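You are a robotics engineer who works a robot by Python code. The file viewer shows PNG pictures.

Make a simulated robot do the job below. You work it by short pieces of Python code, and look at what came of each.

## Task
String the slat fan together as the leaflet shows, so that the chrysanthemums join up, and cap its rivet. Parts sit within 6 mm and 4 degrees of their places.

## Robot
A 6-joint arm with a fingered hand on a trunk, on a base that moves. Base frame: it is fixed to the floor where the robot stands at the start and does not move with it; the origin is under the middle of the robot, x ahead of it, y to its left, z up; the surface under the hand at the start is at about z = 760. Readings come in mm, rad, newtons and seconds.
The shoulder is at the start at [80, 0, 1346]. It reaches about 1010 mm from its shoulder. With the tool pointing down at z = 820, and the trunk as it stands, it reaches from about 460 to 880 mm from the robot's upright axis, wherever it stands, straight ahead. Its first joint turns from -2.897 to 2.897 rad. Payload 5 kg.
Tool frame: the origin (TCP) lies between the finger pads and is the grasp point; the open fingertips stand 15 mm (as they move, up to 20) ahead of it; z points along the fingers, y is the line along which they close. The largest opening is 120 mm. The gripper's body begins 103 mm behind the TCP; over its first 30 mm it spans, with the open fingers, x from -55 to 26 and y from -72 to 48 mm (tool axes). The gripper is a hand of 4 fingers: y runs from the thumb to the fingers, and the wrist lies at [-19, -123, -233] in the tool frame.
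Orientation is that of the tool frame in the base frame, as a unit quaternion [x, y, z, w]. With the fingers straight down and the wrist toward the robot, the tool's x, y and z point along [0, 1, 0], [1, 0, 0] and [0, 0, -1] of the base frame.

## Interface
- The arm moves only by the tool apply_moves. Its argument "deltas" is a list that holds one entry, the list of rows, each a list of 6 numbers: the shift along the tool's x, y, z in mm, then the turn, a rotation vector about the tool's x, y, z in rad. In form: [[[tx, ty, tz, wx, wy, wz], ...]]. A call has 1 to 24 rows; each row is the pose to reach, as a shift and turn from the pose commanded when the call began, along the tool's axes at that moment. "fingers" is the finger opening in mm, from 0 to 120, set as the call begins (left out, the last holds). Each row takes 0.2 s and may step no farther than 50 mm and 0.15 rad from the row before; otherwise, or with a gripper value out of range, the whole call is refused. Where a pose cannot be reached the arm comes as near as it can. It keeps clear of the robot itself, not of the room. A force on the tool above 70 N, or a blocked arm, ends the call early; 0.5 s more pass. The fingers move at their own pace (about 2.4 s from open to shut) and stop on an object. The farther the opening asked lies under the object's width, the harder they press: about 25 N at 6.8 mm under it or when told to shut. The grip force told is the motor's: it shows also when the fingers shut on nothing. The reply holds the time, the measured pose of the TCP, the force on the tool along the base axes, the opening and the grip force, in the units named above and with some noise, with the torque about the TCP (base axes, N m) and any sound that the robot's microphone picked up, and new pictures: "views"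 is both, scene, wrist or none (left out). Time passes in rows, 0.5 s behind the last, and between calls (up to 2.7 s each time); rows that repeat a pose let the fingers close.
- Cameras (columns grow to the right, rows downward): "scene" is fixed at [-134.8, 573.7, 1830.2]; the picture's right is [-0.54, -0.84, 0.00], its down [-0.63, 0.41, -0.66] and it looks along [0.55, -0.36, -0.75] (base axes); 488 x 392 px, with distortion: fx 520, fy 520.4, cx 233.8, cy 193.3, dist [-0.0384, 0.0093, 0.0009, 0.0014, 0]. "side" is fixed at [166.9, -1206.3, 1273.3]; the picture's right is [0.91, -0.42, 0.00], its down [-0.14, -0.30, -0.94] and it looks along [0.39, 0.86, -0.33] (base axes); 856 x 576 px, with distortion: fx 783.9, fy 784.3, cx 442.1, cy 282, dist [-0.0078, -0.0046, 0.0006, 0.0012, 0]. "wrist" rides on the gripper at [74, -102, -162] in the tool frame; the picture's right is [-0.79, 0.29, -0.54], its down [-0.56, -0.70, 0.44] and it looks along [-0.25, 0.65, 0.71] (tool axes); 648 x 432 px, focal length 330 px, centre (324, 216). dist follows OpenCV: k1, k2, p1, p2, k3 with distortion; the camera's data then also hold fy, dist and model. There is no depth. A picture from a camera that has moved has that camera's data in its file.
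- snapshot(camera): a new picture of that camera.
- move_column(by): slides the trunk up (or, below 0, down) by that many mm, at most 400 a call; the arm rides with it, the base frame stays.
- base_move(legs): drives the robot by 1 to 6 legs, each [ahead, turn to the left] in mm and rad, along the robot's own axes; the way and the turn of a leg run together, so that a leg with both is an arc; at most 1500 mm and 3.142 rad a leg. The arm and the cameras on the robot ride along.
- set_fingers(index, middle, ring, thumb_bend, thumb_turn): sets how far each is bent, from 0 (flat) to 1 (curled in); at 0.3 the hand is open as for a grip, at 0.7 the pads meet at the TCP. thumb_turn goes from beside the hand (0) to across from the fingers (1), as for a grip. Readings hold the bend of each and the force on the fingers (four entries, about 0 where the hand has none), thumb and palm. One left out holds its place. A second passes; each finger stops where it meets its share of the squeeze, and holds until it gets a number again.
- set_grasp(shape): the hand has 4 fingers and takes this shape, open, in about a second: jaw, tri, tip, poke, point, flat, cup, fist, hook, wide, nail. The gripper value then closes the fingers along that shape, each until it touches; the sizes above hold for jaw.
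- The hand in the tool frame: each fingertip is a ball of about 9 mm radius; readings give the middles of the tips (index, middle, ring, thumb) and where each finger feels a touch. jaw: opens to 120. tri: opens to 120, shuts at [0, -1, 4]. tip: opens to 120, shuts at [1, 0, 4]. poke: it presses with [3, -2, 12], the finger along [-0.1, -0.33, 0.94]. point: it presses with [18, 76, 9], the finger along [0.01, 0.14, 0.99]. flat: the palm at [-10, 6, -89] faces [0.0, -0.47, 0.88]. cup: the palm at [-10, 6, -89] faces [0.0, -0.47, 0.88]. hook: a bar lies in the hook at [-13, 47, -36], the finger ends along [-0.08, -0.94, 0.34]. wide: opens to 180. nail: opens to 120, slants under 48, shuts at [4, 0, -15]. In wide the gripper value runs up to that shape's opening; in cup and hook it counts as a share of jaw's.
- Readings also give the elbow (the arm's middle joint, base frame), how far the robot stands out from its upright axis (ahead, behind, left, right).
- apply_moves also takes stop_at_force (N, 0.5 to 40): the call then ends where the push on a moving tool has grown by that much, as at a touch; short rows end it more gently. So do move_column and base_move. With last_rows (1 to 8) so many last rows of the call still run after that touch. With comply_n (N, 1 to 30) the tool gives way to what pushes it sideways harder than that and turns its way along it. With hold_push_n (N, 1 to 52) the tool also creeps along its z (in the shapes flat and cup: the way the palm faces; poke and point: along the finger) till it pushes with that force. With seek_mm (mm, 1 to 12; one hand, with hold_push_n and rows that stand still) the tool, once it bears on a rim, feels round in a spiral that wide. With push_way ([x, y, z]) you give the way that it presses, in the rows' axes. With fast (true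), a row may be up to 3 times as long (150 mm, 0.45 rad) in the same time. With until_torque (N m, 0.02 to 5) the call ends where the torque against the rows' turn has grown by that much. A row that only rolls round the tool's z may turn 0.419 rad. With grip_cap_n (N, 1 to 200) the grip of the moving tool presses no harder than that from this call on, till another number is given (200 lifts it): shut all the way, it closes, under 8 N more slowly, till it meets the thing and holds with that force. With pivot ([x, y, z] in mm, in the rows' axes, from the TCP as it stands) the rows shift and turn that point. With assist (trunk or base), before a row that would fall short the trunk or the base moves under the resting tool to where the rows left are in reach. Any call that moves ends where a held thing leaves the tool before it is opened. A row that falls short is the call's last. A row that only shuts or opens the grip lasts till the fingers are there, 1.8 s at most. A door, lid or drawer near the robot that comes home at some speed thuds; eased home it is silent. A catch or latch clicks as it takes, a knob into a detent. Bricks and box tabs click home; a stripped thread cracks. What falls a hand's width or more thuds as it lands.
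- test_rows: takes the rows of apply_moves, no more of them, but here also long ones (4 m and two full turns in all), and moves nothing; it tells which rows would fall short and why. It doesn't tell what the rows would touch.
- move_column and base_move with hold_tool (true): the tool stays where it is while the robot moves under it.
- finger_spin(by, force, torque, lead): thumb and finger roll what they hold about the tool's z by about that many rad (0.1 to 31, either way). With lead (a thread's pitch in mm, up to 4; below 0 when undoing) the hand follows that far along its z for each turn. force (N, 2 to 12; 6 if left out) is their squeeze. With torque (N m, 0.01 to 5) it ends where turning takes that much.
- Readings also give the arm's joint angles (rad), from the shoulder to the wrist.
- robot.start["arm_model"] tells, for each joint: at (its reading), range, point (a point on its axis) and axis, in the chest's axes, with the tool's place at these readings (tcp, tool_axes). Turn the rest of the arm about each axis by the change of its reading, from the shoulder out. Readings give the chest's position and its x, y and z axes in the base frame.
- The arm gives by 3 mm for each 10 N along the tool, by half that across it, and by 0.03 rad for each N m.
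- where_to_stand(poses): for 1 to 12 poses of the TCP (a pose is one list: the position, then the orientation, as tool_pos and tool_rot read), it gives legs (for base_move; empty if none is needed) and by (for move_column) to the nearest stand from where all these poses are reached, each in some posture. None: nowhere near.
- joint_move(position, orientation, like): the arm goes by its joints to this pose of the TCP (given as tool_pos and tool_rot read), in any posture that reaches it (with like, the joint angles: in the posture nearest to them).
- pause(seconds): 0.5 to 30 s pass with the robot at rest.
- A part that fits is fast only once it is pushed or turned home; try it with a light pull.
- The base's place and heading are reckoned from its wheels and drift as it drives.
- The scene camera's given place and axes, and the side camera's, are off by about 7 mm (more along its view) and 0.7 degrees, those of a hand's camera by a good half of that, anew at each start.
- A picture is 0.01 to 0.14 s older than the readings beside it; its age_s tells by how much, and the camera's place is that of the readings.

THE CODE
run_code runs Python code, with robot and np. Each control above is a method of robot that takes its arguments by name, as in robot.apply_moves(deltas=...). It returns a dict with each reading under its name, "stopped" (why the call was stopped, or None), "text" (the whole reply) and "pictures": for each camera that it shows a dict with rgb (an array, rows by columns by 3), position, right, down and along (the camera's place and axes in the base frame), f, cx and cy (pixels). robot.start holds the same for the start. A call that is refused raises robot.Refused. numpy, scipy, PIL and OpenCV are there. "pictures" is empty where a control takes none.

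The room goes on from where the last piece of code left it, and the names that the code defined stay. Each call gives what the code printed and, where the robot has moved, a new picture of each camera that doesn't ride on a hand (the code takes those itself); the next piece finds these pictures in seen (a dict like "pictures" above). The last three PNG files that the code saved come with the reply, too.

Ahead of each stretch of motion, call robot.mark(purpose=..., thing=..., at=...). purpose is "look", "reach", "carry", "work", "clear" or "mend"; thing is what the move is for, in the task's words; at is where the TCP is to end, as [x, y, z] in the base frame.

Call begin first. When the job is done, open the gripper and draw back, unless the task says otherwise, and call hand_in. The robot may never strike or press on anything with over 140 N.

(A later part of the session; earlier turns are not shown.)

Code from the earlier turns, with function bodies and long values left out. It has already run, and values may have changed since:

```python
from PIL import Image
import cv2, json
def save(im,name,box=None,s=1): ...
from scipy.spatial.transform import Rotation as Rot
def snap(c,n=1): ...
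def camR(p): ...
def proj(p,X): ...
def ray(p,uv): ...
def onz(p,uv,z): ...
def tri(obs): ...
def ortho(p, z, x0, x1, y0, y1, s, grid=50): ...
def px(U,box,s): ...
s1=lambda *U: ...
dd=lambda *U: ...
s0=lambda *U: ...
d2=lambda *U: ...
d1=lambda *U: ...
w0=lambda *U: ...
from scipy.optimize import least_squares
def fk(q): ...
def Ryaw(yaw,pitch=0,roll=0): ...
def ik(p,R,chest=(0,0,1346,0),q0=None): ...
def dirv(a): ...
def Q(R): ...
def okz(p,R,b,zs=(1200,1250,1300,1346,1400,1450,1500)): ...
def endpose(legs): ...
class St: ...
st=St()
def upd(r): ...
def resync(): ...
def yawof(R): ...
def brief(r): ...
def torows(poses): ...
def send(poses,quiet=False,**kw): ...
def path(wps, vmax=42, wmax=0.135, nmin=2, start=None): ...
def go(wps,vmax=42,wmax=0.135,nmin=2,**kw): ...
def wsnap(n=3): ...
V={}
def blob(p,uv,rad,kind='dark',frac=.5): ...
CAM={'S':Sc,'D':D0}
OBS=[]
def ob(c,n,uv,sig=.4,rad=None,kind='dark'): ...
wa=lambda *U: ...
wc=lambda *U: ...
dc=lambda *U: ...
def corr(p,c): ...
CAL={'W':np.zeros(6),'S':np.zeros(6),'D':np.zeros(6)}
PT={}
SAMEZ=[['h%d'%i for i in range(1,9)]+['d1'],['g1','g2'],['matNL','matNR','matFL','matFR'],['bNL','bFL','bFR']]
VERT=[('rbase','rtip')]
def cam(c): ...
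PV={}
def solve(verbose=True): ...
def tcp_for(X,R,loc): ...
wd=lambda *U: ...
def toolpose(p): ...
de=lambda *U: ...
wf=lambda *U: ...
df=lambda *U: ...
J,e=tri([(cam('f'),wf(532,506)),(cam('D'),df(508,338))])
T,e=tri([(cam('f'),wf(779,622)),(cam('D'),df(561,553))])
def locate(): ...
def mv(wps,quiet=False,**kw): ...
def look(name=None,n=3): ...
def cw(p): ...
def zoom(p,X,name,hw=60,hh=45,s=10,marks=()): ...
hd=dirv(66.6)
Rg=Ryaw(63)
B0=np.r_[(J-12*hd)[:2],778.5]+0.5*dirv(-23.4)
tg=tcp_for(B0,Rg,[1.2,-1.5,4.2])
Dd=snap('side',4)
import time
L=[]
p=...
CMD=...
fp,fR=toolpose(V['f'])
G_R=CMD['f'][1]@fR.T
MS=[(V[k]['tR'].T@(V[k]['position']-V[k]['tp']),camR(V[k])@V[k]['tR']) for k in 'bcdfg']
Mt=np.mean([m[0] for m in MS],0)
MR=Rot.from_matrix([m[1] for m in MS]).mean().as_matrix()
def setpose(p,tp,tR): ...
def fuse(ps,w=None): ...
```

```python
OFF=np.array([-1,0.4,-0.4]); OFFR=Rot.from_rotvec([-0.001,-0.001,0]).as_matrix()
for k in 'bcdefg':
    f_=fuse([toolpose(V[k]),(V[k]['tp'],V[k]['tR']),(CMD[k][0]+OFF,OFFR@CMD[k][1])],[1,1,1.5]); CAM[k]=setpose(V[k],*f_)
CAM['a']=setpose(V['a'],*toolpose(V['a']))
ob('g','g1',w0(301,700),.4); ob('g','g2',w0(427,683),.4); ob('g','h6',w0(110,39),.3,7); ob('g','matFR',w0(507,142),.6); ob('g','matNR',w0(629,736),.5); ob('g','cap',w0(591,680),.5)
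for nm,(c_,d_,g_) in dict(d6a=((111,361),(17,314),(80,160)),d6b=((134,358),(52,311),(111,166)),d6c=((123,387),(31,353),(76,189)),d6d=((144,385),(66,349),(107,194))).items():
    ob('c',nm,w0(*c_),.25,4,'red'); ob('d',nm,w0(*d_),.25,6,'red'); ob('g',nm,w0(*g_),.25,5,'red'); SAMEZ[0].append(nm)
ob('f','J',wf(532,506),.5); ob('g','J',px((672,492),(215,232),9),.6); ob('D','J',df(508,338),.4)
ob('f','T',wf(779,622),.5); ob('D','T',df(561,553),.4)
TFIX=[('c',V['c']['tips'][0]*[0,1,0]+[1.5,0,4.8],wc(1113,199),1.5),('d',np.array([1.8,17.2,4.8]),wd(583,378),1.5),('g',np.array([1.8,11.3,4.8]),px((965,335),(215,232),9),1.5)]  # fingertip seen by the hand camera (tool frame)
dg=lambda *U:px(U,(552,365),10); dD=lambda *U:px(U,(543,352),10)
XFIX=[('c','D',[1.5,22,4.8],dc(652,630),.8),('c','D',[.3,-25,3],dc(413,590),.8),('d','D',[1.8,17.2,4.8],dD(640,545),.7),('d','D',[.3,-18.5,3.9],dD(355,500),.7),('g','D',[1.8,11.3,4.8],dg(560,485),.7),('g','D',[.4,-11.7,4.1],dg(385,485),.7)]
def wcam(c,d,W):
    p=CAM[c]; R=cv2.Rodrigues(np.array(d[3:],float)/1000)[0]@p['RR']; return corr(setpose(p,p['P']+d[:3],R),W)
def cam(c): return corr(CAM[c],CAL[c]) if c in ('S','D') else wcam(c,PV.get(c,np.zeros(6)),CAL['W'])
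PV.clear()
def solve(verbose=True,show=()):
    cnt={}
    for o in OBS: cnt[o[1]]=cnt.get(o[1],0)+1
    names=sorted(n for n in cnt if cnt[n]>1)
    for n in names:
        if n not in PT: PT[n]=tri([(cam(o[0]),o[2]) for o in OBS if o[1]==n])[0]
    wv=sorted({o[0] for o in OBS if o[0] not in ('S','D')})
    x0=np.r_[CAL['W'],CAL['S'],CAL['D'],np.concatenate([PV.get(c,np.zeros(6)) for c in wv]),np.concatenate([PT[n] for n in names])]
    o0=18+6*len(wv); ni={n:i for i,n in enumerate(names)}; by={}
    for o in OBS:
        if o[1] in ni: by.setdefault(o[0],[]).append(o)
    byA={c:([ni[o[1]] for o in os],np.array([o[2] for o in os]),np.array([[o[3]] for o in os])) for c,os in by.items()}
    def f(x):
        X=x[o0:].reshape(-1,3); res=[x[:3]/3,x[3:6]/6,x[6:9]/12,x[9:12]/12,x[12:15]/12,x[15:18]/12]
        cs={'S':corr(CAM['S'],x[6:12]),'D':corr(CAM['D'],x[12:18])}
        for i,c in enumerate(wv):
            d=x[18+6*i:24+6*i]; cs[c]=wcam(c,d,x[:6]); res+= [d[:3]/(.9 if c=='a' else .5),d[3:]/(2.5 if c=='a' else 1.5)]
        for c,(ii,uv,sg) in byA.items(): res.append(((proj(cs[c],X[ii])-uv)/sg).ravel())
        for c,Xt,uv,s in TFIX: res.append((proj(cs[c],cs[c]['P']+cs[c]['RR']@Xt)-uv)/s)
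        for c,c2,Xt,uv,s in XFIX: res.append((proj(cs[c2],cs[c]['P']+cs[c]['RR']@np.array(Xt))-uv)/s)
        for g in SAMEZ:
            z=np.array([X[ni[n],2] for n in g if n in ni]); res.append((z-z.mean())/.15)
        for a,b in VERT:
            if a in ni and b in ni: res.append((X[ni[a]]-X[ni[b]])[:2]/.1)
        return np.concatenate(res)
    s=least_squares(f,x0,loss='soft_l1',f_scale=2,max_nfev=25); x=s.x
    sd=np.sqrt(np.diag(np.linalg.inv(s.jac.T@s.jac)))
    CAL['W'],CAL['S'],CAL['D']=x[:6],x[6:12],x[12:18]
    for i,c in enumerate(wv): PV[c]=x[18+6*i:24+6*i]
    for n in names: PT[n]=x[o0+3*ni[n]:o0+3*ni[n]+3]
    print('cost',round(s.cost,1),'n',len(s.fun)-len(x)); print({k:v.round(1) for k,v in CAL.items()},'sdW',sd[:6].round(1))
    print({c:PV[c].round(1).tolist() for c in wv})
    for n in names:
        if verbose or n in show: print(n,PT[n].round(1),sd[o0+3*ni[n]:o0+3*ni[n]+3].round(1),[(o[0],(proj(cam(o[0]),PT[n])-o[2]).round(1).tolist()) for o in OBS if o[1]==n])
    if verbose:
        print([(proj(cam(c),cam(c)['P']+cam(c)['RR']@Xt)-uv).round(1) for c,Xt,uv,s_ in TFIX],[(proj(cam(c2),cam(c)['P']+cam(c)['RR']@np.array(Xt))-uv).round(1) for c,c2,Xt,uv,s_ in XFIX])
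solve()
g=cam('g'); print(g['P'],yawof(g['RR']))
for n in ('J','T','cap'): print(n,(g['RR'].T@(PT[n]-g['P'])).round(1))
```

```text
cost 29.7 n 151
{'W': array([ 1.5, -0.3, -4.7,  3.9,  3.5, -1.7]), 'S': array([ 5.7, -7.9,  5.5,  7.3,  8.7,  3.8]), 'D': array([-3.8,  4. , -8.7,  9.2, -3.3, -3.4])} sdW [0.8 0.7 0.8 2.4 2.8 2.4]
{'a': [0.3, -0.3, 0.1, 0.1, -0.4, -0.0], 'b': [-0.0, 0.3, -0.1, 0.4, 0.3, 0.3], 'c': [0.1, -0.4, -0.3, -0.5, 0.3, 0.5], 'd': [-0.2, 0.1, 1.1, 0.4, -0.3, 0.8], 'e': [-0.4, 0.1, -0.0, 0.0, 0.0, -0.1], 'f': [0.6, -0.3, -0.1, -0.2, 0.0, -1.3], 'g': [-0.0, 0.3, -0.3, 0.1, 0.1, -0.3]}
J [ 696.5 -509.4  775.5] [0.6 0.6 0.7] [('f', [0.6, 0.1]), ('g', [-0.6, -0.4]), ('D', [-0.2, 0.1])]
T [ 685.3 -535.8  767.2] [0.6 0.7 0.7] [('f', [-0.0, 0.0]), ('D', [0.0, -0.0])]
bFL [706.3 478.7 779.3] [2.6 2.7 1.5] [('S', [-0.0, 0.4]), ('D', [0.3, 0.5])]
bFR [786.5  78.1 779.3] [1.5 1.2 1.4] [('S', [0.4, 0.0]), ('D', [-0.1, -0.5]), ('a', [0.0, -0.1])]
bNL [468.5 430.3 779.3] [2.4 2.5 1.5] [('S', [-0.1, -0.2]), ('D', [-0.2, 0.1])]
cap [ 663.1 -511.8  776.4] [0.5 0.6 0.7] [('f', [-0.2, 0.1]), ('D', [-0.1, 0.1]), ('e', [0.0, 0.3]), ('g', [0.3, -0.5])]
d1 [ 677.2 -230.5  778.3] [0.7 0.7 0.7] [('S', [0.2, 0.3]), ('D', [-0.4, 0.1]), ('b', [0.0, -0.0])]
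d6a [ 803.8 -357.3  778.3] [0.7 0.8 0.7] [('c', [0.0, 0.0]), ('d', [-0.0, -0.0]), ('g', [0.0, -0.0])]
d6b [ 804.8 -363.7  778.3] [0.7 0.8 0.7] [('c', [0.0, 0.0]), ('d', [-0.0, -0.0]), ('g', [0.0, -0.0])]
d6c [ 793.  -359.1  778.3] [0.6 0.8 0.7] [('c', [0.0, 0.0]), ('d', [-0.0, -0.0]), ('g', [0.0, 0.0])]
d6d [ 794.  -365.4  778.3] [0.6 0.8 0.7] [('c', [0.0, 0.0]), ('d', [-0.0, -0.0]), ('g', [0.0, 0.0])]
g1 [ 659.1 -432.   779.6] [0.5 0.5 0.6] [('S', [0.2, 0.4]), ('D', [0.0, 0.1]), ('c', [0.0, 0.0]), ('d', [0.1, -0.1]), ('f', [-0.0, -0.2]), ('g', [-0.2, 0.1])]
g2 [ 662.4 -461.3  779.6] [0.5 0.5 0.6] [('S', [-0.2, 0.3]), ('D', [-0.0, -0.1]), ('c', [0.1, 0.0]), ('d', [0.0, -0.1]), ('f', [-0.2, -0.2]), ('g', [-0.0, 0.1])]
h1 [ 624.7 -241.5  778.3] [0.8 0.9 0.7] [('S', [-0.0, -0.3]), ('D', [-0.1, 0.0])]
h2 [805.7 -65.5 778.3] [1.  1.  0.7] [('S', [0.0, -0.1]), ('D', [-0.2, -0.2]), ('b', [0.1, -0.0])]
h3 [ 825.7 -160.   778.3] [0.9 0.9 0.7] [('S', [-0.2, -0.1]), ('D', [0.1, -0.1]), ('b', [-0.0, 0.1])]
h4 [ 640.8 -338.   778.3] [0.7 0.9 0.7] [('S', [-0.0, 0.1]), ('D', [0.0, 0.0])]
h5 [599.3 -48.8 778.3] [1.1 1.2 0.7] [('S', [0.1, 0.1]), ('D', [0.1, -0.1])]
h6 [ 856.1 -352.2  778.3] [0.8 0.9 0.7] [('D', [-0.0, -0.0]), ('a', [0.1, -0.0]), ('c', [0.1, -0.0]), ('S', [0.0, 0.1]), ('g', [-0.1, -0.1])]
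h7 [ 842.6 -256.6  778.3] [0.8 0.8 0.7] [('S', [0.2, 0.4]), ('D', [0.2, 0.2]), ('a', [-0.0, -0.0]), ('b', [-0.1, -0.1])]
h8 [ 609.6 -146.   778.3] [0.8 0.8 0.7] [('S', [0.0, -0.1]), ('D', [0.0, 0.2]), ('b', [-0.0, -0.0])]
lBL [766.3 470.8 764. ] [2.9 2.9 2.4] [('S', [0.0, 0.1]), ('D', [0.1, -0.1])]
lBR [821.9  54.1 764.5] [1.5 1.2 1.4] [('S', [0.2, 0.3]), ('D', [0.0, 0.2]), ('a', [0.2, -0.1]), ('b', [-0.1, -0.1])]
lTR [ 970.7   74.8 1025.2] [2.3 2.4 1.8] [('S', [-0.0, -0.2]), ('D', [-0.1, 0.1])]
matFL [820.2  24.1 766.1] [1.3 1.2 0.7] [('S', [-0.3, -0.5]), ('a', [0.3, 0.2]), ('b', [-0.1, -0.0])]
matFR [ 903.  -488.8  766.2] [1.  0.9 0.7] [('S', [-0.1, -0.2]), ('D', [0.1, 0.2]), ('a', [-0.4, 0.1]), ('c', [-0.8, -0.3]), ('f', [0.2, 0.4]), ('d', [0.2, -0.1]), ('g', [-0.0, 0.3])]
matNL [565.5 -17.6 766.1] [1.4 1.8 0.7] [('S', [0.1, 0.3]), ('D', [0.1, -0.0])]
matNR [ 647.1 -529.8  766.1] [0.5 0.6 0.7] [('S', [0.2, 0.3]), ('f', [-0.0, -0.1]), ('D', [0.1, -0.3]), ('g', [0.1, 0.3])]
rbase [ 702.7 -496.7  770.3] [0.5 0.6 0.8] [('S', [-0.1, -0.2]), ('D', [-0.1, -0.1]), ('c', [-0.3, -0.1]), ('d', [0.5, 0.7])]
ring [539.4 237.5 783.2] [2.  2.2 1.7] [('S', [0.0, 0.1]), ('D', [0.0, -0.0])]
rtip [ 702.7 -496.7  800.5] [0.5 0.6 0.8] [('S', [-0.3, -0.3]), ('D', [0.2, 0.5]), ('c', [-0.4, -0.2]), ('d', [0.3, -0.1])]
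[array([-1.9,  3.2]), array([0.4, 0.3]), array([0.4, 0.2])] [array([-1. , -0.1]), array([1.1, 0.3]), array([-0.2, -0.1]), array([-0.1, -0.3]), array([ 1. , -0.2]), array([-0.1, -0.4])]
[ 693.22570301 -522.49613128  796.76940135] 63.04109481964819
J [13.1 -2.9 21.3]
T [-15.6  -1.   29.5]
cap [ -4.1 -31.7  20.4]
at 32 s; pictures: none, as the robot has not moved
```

```python
st.cp=g['P'].copy(); st.cR=g['RR'].copy()
def mv(wps,quiet=False,**kw):
    r=go(wps,quiet=quiet,**kw)
    if not quiet: print('   cmd',st.cp.round(1),'read-cmd',(st.p-st.cp).round(1))
    return r
def look(name=None,n=3):
    p=wsnap(n); f_=fuse([toolpose(p),(p['tp'],p['tR']),(st.cp,st.cR)],[1,1,1.5]); q=setpose(p,*f_); q['raw']=toolpose(p)
    if name: V[name]=p; CAM[name]=q
    return corr(q,CAL['W'])
def side(n=4): return corr(snap('side',n),CAL['D'])
def scene(n=4): return corr(snap('scene',n),CAL['S'])
R_=st.cR.copy(); a=st.cp+R_@np.array([0,-1.5,13.3]); b=a+29*dirv(66)
robot.mark(purpose='mend',thing='rivet',at=b.tolist())
ps=[(st.cp+R_@np.array([0,-1.5,z]),R_) for z in (4,9,12,13.3)]+[(a+(b-a)*t,R_) for t in np.linspace(0,1,10)[1:]]
send(ps)
p=look(); Dd=side()
zoom(p,st.cp,'w.png',70,55,9); zoom(Dd,st.cp,'d.png',50,45);
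```

```text
t 34.9 pos [703.0, -495.1, 783.9] yaw 63.03 z-axis [ 0.0024  0.0038 -1.    ] F [0.1, 0.0, 1.0] w 2.8 gf 0.0 ff [0.0, 0.1, 0.1, 0.0, 0.1, 0.1] stop None chestz 1345.3 q [0.696, 0.18, 0.0, 1.696, 0.188, -1.257, -0.298]
    joints allow a turn about the tool's z of: [2.269, -2.269]
w.png box (253, 227) s 9
d.png box (543, 363) s 10
at 35 s; pictures: scene, side, w.png, d.png
```

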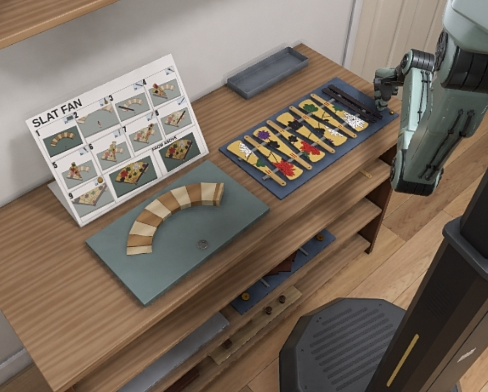

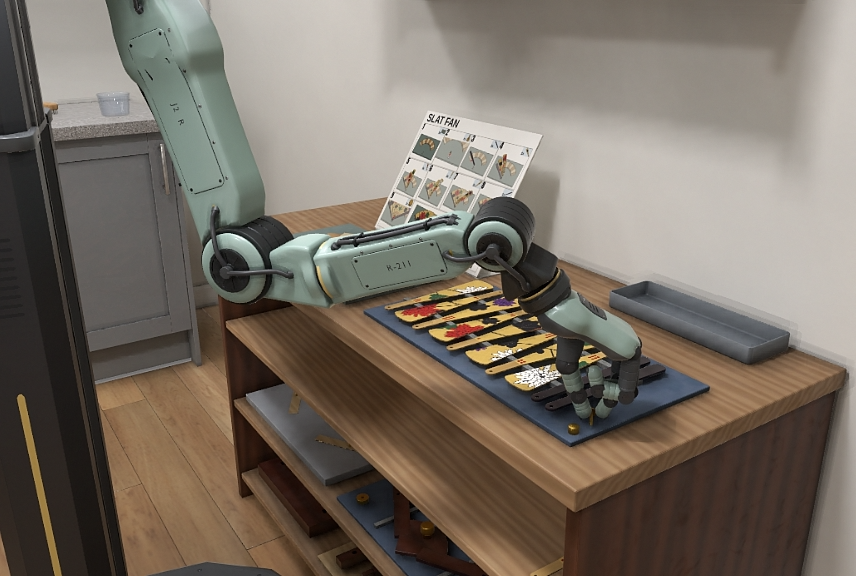

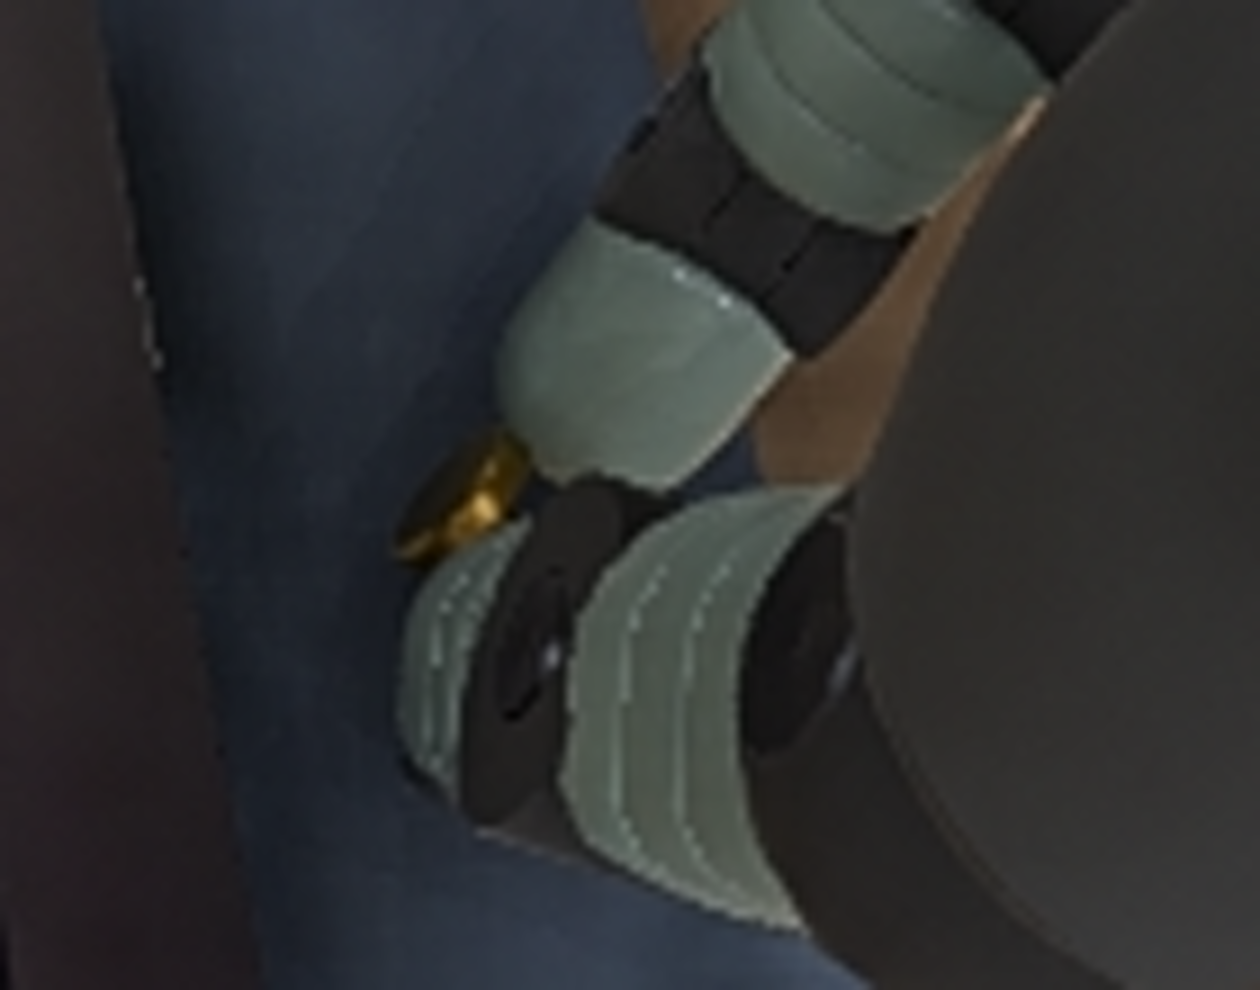

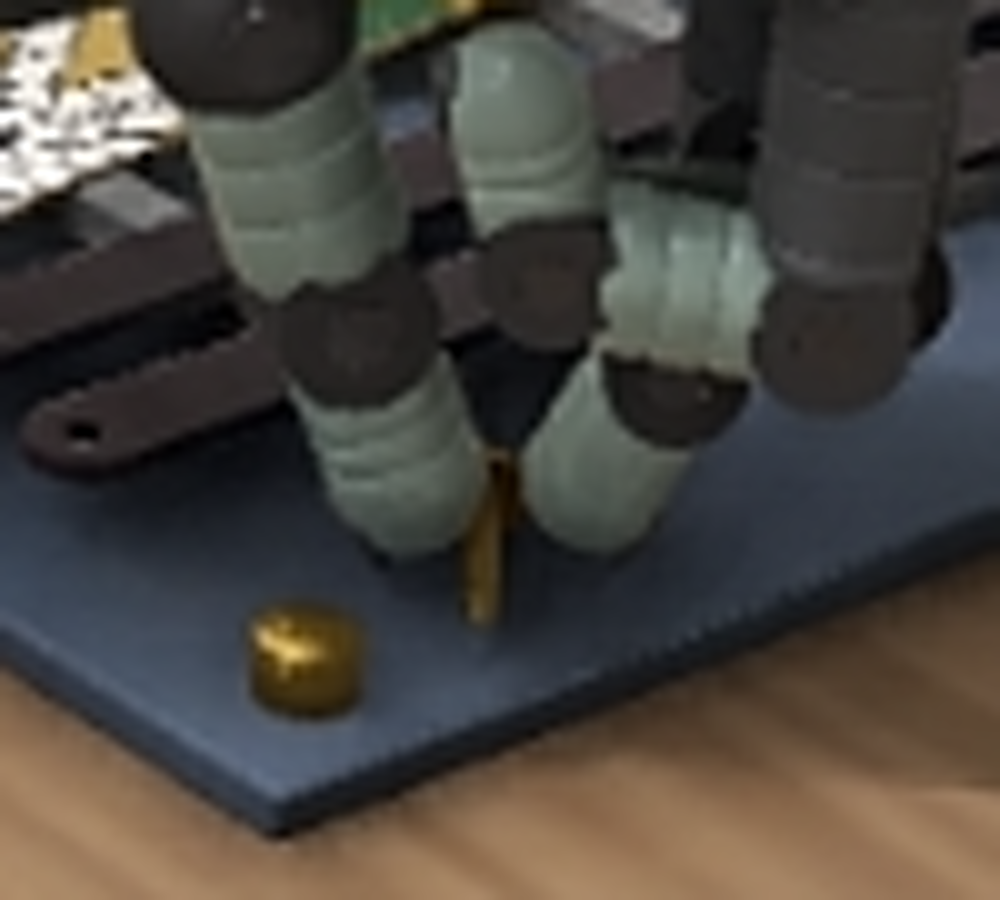

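```python
R_=st.cR.copy(); a=st.cp.copy()
robot.mark(purpose='mend',thing='rivet',at=[690,-515,806])
mv([(a+R_@np.array([-6,0,-4]),R_),(np.array([692,-515,806.]),Ryaw(64))],vmax=10)
upd(robot.set_grasp(shape='nail'))
send([(st.cp,st.cR)],fingers=15)
print(st.r['fingertips'],st.r['gripper_width'])
p=look('h'); Dd=side()
zoom(p,[695,-505,780],'w.png',70,55,9); zoom(Dd,st.cp+[0,0,-5],'d.png',60,45);
```

```text
t 36.2 pos [692.0, -514.5, 805.8] yaw 63.60 z-axis [ 0.0017  0.0011 -1.    ] F [0.1, 1.2, 0.1] w 2.8 gf 0.0 ff [0.1, 0.0, 0.1, 0.0, 0.0, 0.0] stop None chestz 1345.3 q [0.747, 0.206, 0.0, 1.726, 0.223, -1.323, -0.346]
    joints allow a turn about the tool's z of: [2.094, -2.443]
   cmd [ 692. -515.  806.] read-cmd [ 0.   0.5 -0.2]
t 40.1 pos [692.2, -514.5, 805.6] yaw 64.11 z-axis [ 4.4e-03  4.0e-04 -1.0e+00] F [0.0, 0.5, 0.3] w 14.6 gf 0.1 ff [0.0, 0.1, 0.1, 0.1, 0.0, 0.1] stop None chestz 1345.3 q [0.749, 0.208, 0.0, 1.724, 0.229, -1.323, -0.356]
    mean force: [-0.03, 0.02, 0.03]
    joints allow a turn about the tool's z of: [2.094, -2.443]
[[5.0, 15.0, -14.9], [-11.5, -4.9, -55.9], [-32.4, -8.0, -65.9], [2.6, -18.0, -16.1]] 14.6
w.png box (220, 234) s 9
d.png box (536, 359) s 10
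at 40 s; pictures: scene, side, w.png, d.png
```

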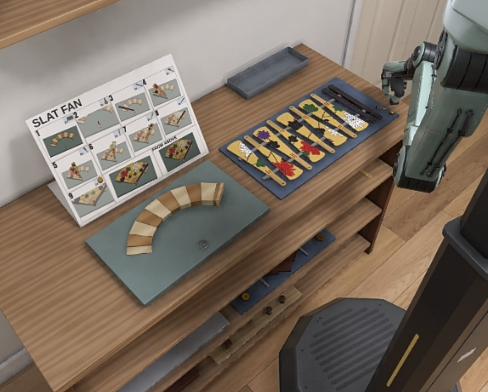

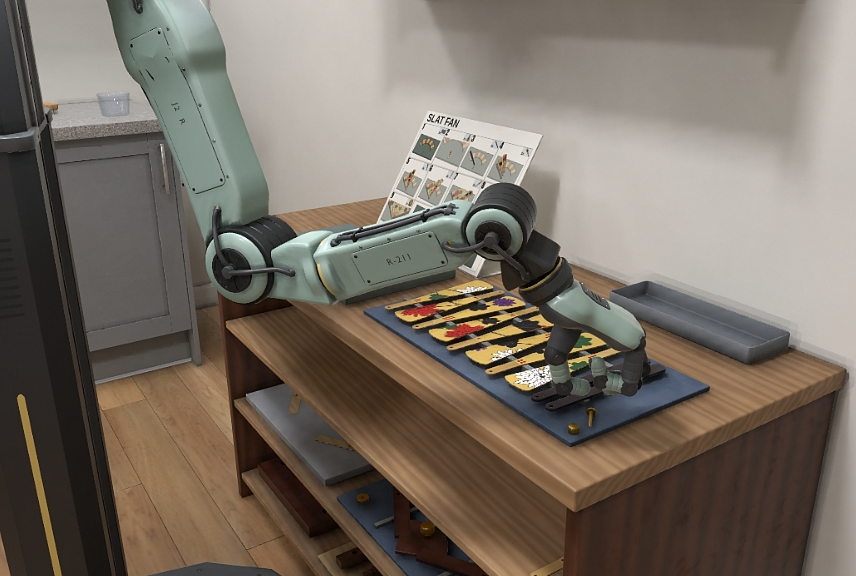

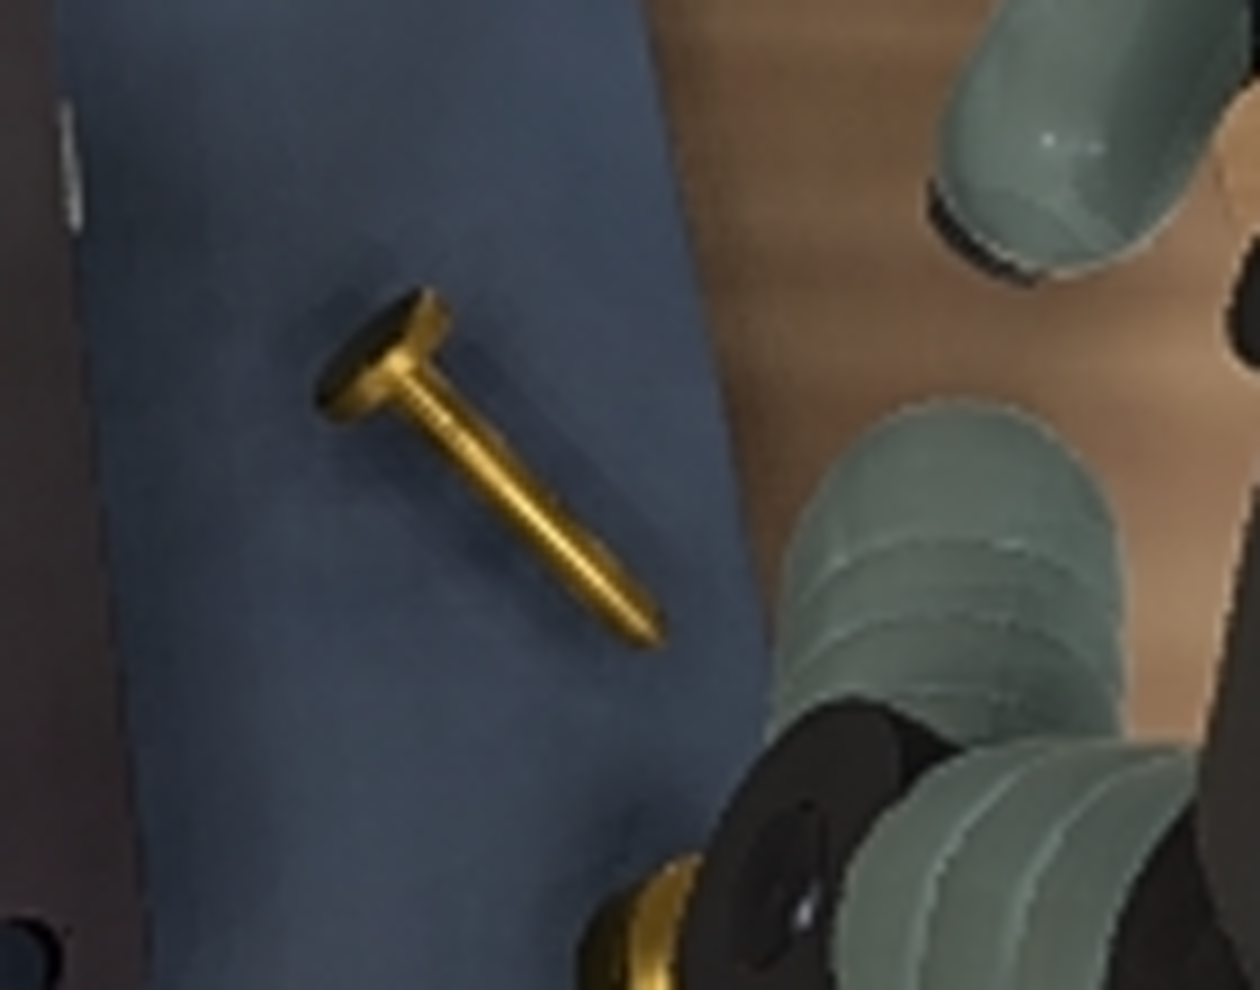

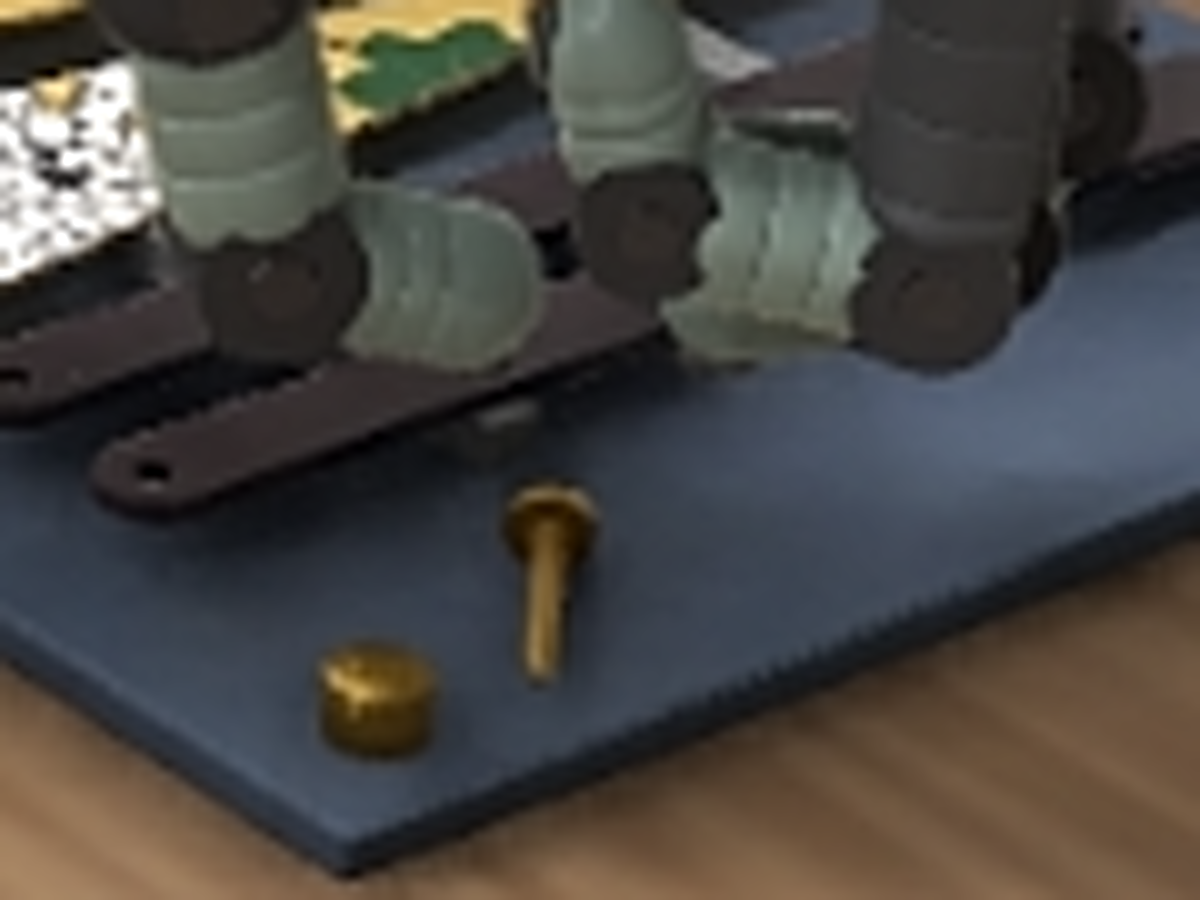

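```python
wh=lambda *U:px(U,(220,234),9); dh=lambda *U:px(U,(536,359),10)
ob('h','J2',wh(392,365),.5); ob('D','J2',dh(548,532),.4); ob('h','T2',wh(660,641),.4); ob('D','T2',dh(540,680),.4)
for n,rad in [('h6',7),('d6a',4.5),('d6b',4.5),('d6c',4.5),('d6d',4.5)]:
    u=proj(cam('h'),PT[n])
    if 8<u[0]<640 and 8<u[1]<424: ob('h',n,u,.25,rad,'red' if n[0]=='d' else 'dark')
solve(False,show=('J2','T2','cap'))
J2,T2=PT['J2'],PT['T2']; ax=(T2-J2)/np.linalg.norm(T2-J2); print(np.linalg.norm(T2-J2),np.degrees(np.arctan2(ax[1],ax[0])),np.degrees(np.arcsin(ax[2])))
h=cam('h')
def intool(p,uv,zt):
    d=p['RR'].T@ray(p,uv); o=p['RR'].T@(p['position']-p['P']); return o+d*(zt-o[2])/d[2]
print('index ball',intool(h,wh(1068,150),-15).round(1))
for zt in (-7,-5,-3): print(zt,intool(h,wh(928,208),zt).round(1),intool(h,wh(1030,285),zt).round(1))
CH=(183.3,-142.9,1345.3,-0.0715)
for hd_ in (0,15,30,45):
    R=Ryaw(180+hd_,-80); q,e=ik([540,237,800],R,CH,q0=np.array([-1.3,0,1.4,0,-.5,-1])); print(hd_,R[:,0].round(2),R[:,2].round(2),q.round(2),round(e,1),(Rot.from_euler('z',CH[3]).apply(fk(q)[2][2])+CH[:3]).round())
```

```text
cost 30.0 n 163
{'W': array([ 1.5, -0.2, -4.7,  3.8,  3.5, -1.7]), 'S': array([ 5.8, -7.9,  5.5,  7.3,  8.7,  3.7]), 'D': array([-3.9,  3.9, -8.6,  9.2, -3.3, -3.4])} sdW [0.8 0.7 0.8 2.4 2.8 2.3]
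{'a': [0.3, -0.3, 0.1, 0.1, -0.4, -0.0], 'b': [-0.0, 0.3, -0.1, 0.4, 0.3, 0.3], 'c': [0.1, -0.4, -0.2, -0.4, 0.3, 0.4], 'd': [-0.2, 0.2, 1.1, 0.5, -0.3, 0.8], 'e': [-0.4, 0.1, -0.0, 0.0, 0.0, -0.1], 'f': [0.6, -0.3, -0.1, -0.2, 0.0, -1.3], 'g': [-0.0, 0.3, -0.2, 0.1, 0.1, -0.4], 'h': [-0.0, -0.1, -0.0, -0.1, 0.0, 0.2]}
J2 [ 705.2 -488.2  774.1] [0.6 0.6 0.7] [('h', [-0.0, 0.1]), ('D', [0.1, -0.0])]
T2 [ 687.2 -512.3  769.7] [0.6 0.6 0.7] [('h', [0.0, -0.0]), ('D', [-0.1, 0.0])]
cap [ 663.1 -511.7  776.4] [0.5 0.6 0.7] [('f', [-0.2, 0.1]), ('D', [-0.1, 0.1]), ('e', [0.0, 0.3]), ('g', [0.3, -0.5])]
30.398828075927007 -126.73181110484558 -8.414430721452907
index ball [  4.4  16.1 -15. ]
-7 [ 9.3 11.2 -7. ] [ 0.1 10.6 -7. ]
-5 [ 8.5 12.7 -5. ] [-0.8 12.  -5. ]
-3 [ 7.7 14.1 -3. ] [-1.8 13.5 -3. ]
0 [-0.17  0.   -0.98] [ 0.98 -0.   -0.17] [-1.45 -0.25  1.7  -1.51 -0.72  0.14] 0.0 [ 251. -212.  942.]
15 [-0.17 -0.04 -0.98] [ 0.95  0.25 -0.17] [-1.23 -0.35  1.77 -1.61 -0.24  0.18] 0.0 [ 222. -243.  950.]
30 [-0.15 -0.09 -0.98] [ 0.85  0.49 -0.17] [-0.93 -0.37  1.78 -1.53  0.31  0.02] 0.0 [ 191. -232.  952.]
45 [-0.12 -0.12 -0.98] [ 0.7   0.7  -0.17] [-0.68 -0.3   1.77  1.43 -0.83 -3.  ] 8.1 [ 193. -197.  945.]
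at 40 s; pictures: none, as the robot has not moved
```

```python
Rg=Ryaw(61); Gp=J2+19*ax
tg=tcp_for([Gp[0],Gp[1],0],Rg,[4,-0.8,0]); tg[2]=769.5; print(tg)
robot.mark(purpose='mend',thing='rivet',at=tg.tolist())
mv([(tg+[0,0,14],Rg),(tg,Rg)],vmax=12)
keep=(st.cp.copy(),st.cR.copy())
send([(st.cp,st.cR)]*6,hold_push_n=3)
print(st.r['fingertips'],st.r['wrist_torque'])
p=look(); Dd=side()
zoom(p,Gp,'w.png',60,50,10); zoom(Dd,Gp,'d.png',60,45);
```

```text
[ 692.67880616 -507.10692161  769.5       ]
t 41.6 pos [692.3, -506.4, 770.2] yaw 60.93 z-axis [ 7.0e-04  2.7e-03 -1.0e+00] F [0.1, 0.9, 0.6] w 15.0 gf 0.0 ff [0.1, 0.0, 0.0, 0.0, 0.0, 0.0] stop None chestz 1345.3 q [0.723, 0.171, 0.0, 1.667, 0.185, -1.218, -0.295]
    joints allow a turn about the tool's z of: [2.793, -2.094]
   cmd [ 692.7 -507.1  769.5] read-cmd [-0.4  0.7  0.7]
t 43.1 pos [692.4, -506.7, 760.8] yaw 60.93 z-axis [ 7.0e-04  2.7e-03 -1.0e+00] F [0.1, -0.7, 0.5] w 15.0 gf 0.0 ff [0.1, 0.0, 0.0, 0.0, 0.0, 0.1] stop None chestz 1345.3 q [0.723, 0.169, 0.0, 1.648, 0.187, -1.197, -0.298]
    mean force: [-0.19, -0.22, -0.06]
    joints allow a turn about the tool's z of: [2.793, -2.094]
[[4.4, 17.1, -15.5], [-11.3, -5.0, -56.2], [-32.4, -8.0, -65.9], [2.6, -19.0, -15.6]] [-0.03, -0.02, 0.01]
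w.png box (267, 225) s 10
d.png box (530, 376) s 10
at 43 s; pictures: scene, side, w.png, d.png
```

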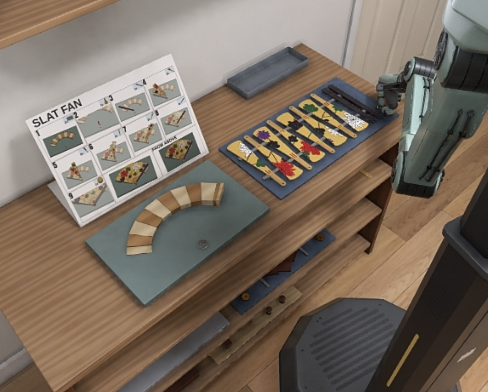

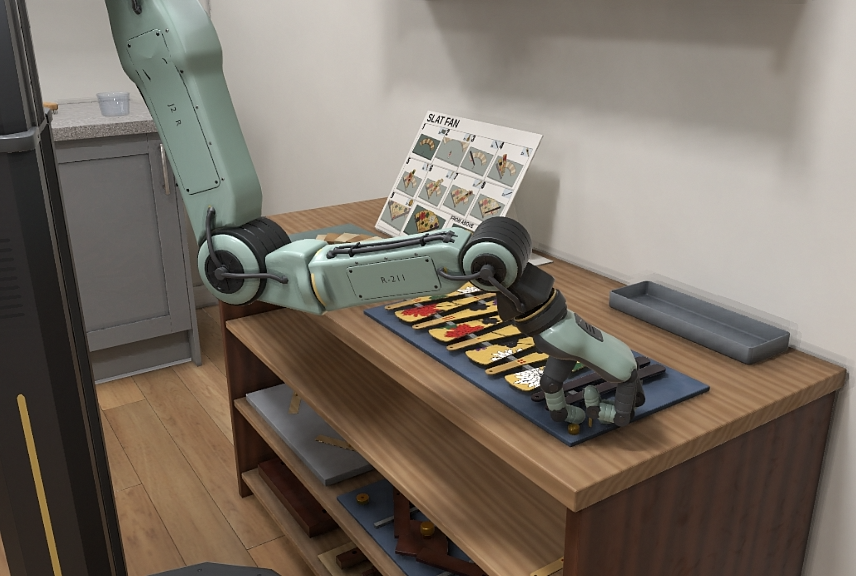

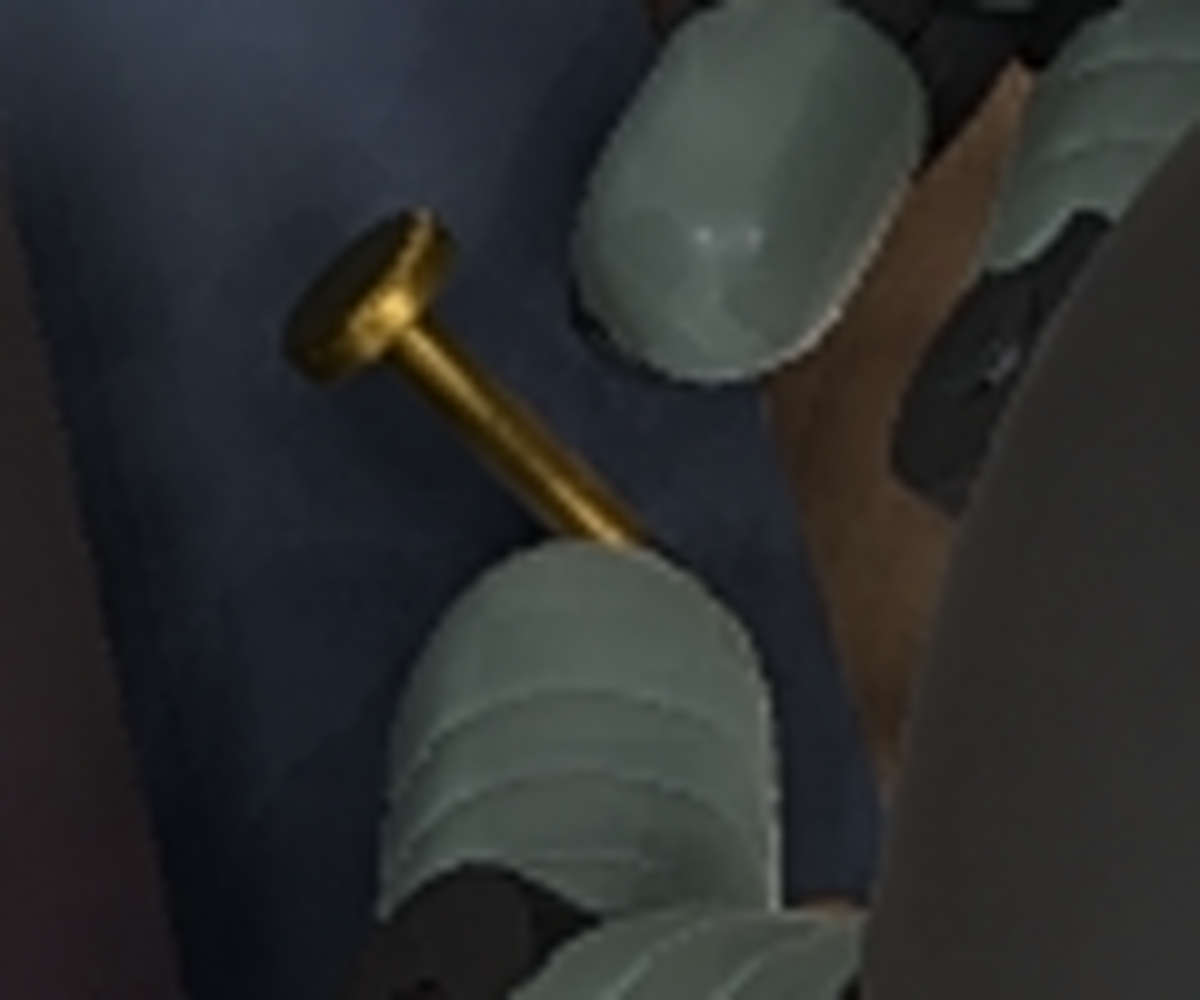

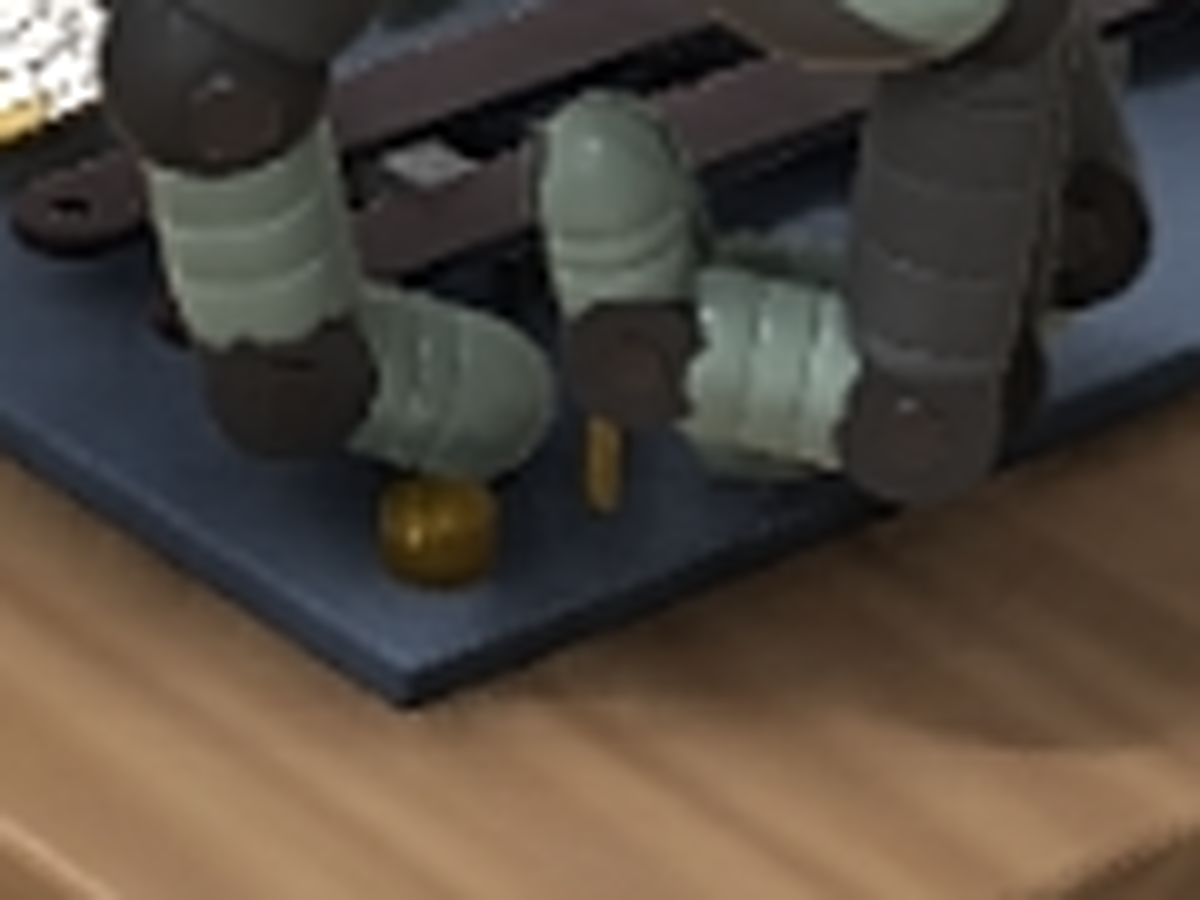

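```python
send([(st.cp,st.cR)]*4,hold_push_n=3)
print(st.r['fingertips'],st.r['wrist_torque'])
```

```text
t 44.0 pos [694.1, -508.1, 762.3] yaw 60.93 z-axis [ 0.0034  0.002  -1.    ] F [1.3, -0.2, 2.3] w 15.2 gf 0.0 ff [2.9, 0.0, 0.0, 0.0, 0.0, 0.1] stop None chestz 1345.3 q [0.723, 0.169, 0.0, 1.644, 0.188, -1.192, -0.298]
    mean force: [0.05, -0.14, 2.08]
    touch: [[9.6, 11.3, -6.0], -, -, -]
    joints allow a turn about the tool's z of: [2.793, -2.094]
[[4.8, 16.9, -15.0], [-11.3, -5.0, -56.2], [-32.4, -8.0, -65.9], [2.6, -19.0, -15.6]] [0.01, -0.08, -0.02]
at 44 s; pictures: scene, side
```

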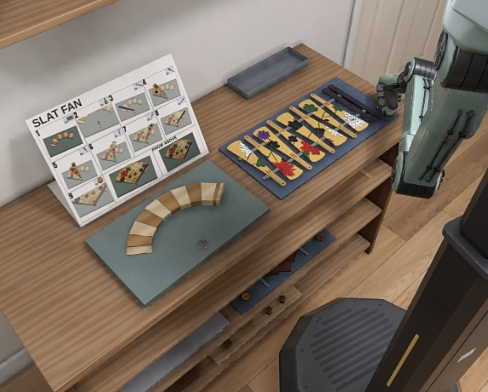

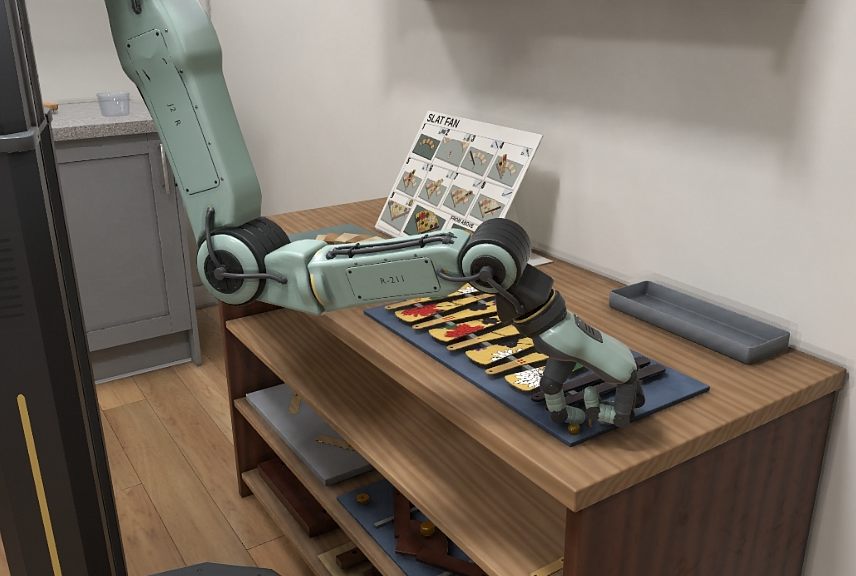

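```python
send([(st.cp,st.cR)]*6,hold_push_n=3,fingers=0,grip_cap_n=5)
print(st.r['fingertips'],st.r['wrist_torque'])
p=look(); Dd=side()
zoom(p,Gp,'w.png',60,50,10); zoom(Dd,Gp,'d.png',60,45);
```

```text
t 45.8 pos [692.7, -507.8, 760.9] yaw 60.93 z-axis [ 0.0024  0.0038 -1.    ] F [0.1, -1.4, 1.9] w 0.4 gf 5.0 ff [6.5, 0.1, 0.0, 0.0, 4.1, 0.0] stop None chestz 1345.3 q [0.724, 0.168, 0.0, 1.644, 0.188, -1.192, -0.298]
    mean force: [0.75, -0.58, 3.11]
    touch: [[6.5, 4.1, -8.4], -, -, [3.0, -3.0, -10.9]]
    joints allow a turn about the tool's z of: [2.793, -2.094]
[[6.7, 6.5, -14.3], [-10.8, -4.3, -64.1], [-33.0, -8.0, -71.2], [2.6, -9.8, -17.4]] [-0.03, -0.01, -0.02]
w.png box (266, 225) s 10
d.png box (530, 376) s 10
at 46 s; pictures: scene, side, w.png, d.png
```

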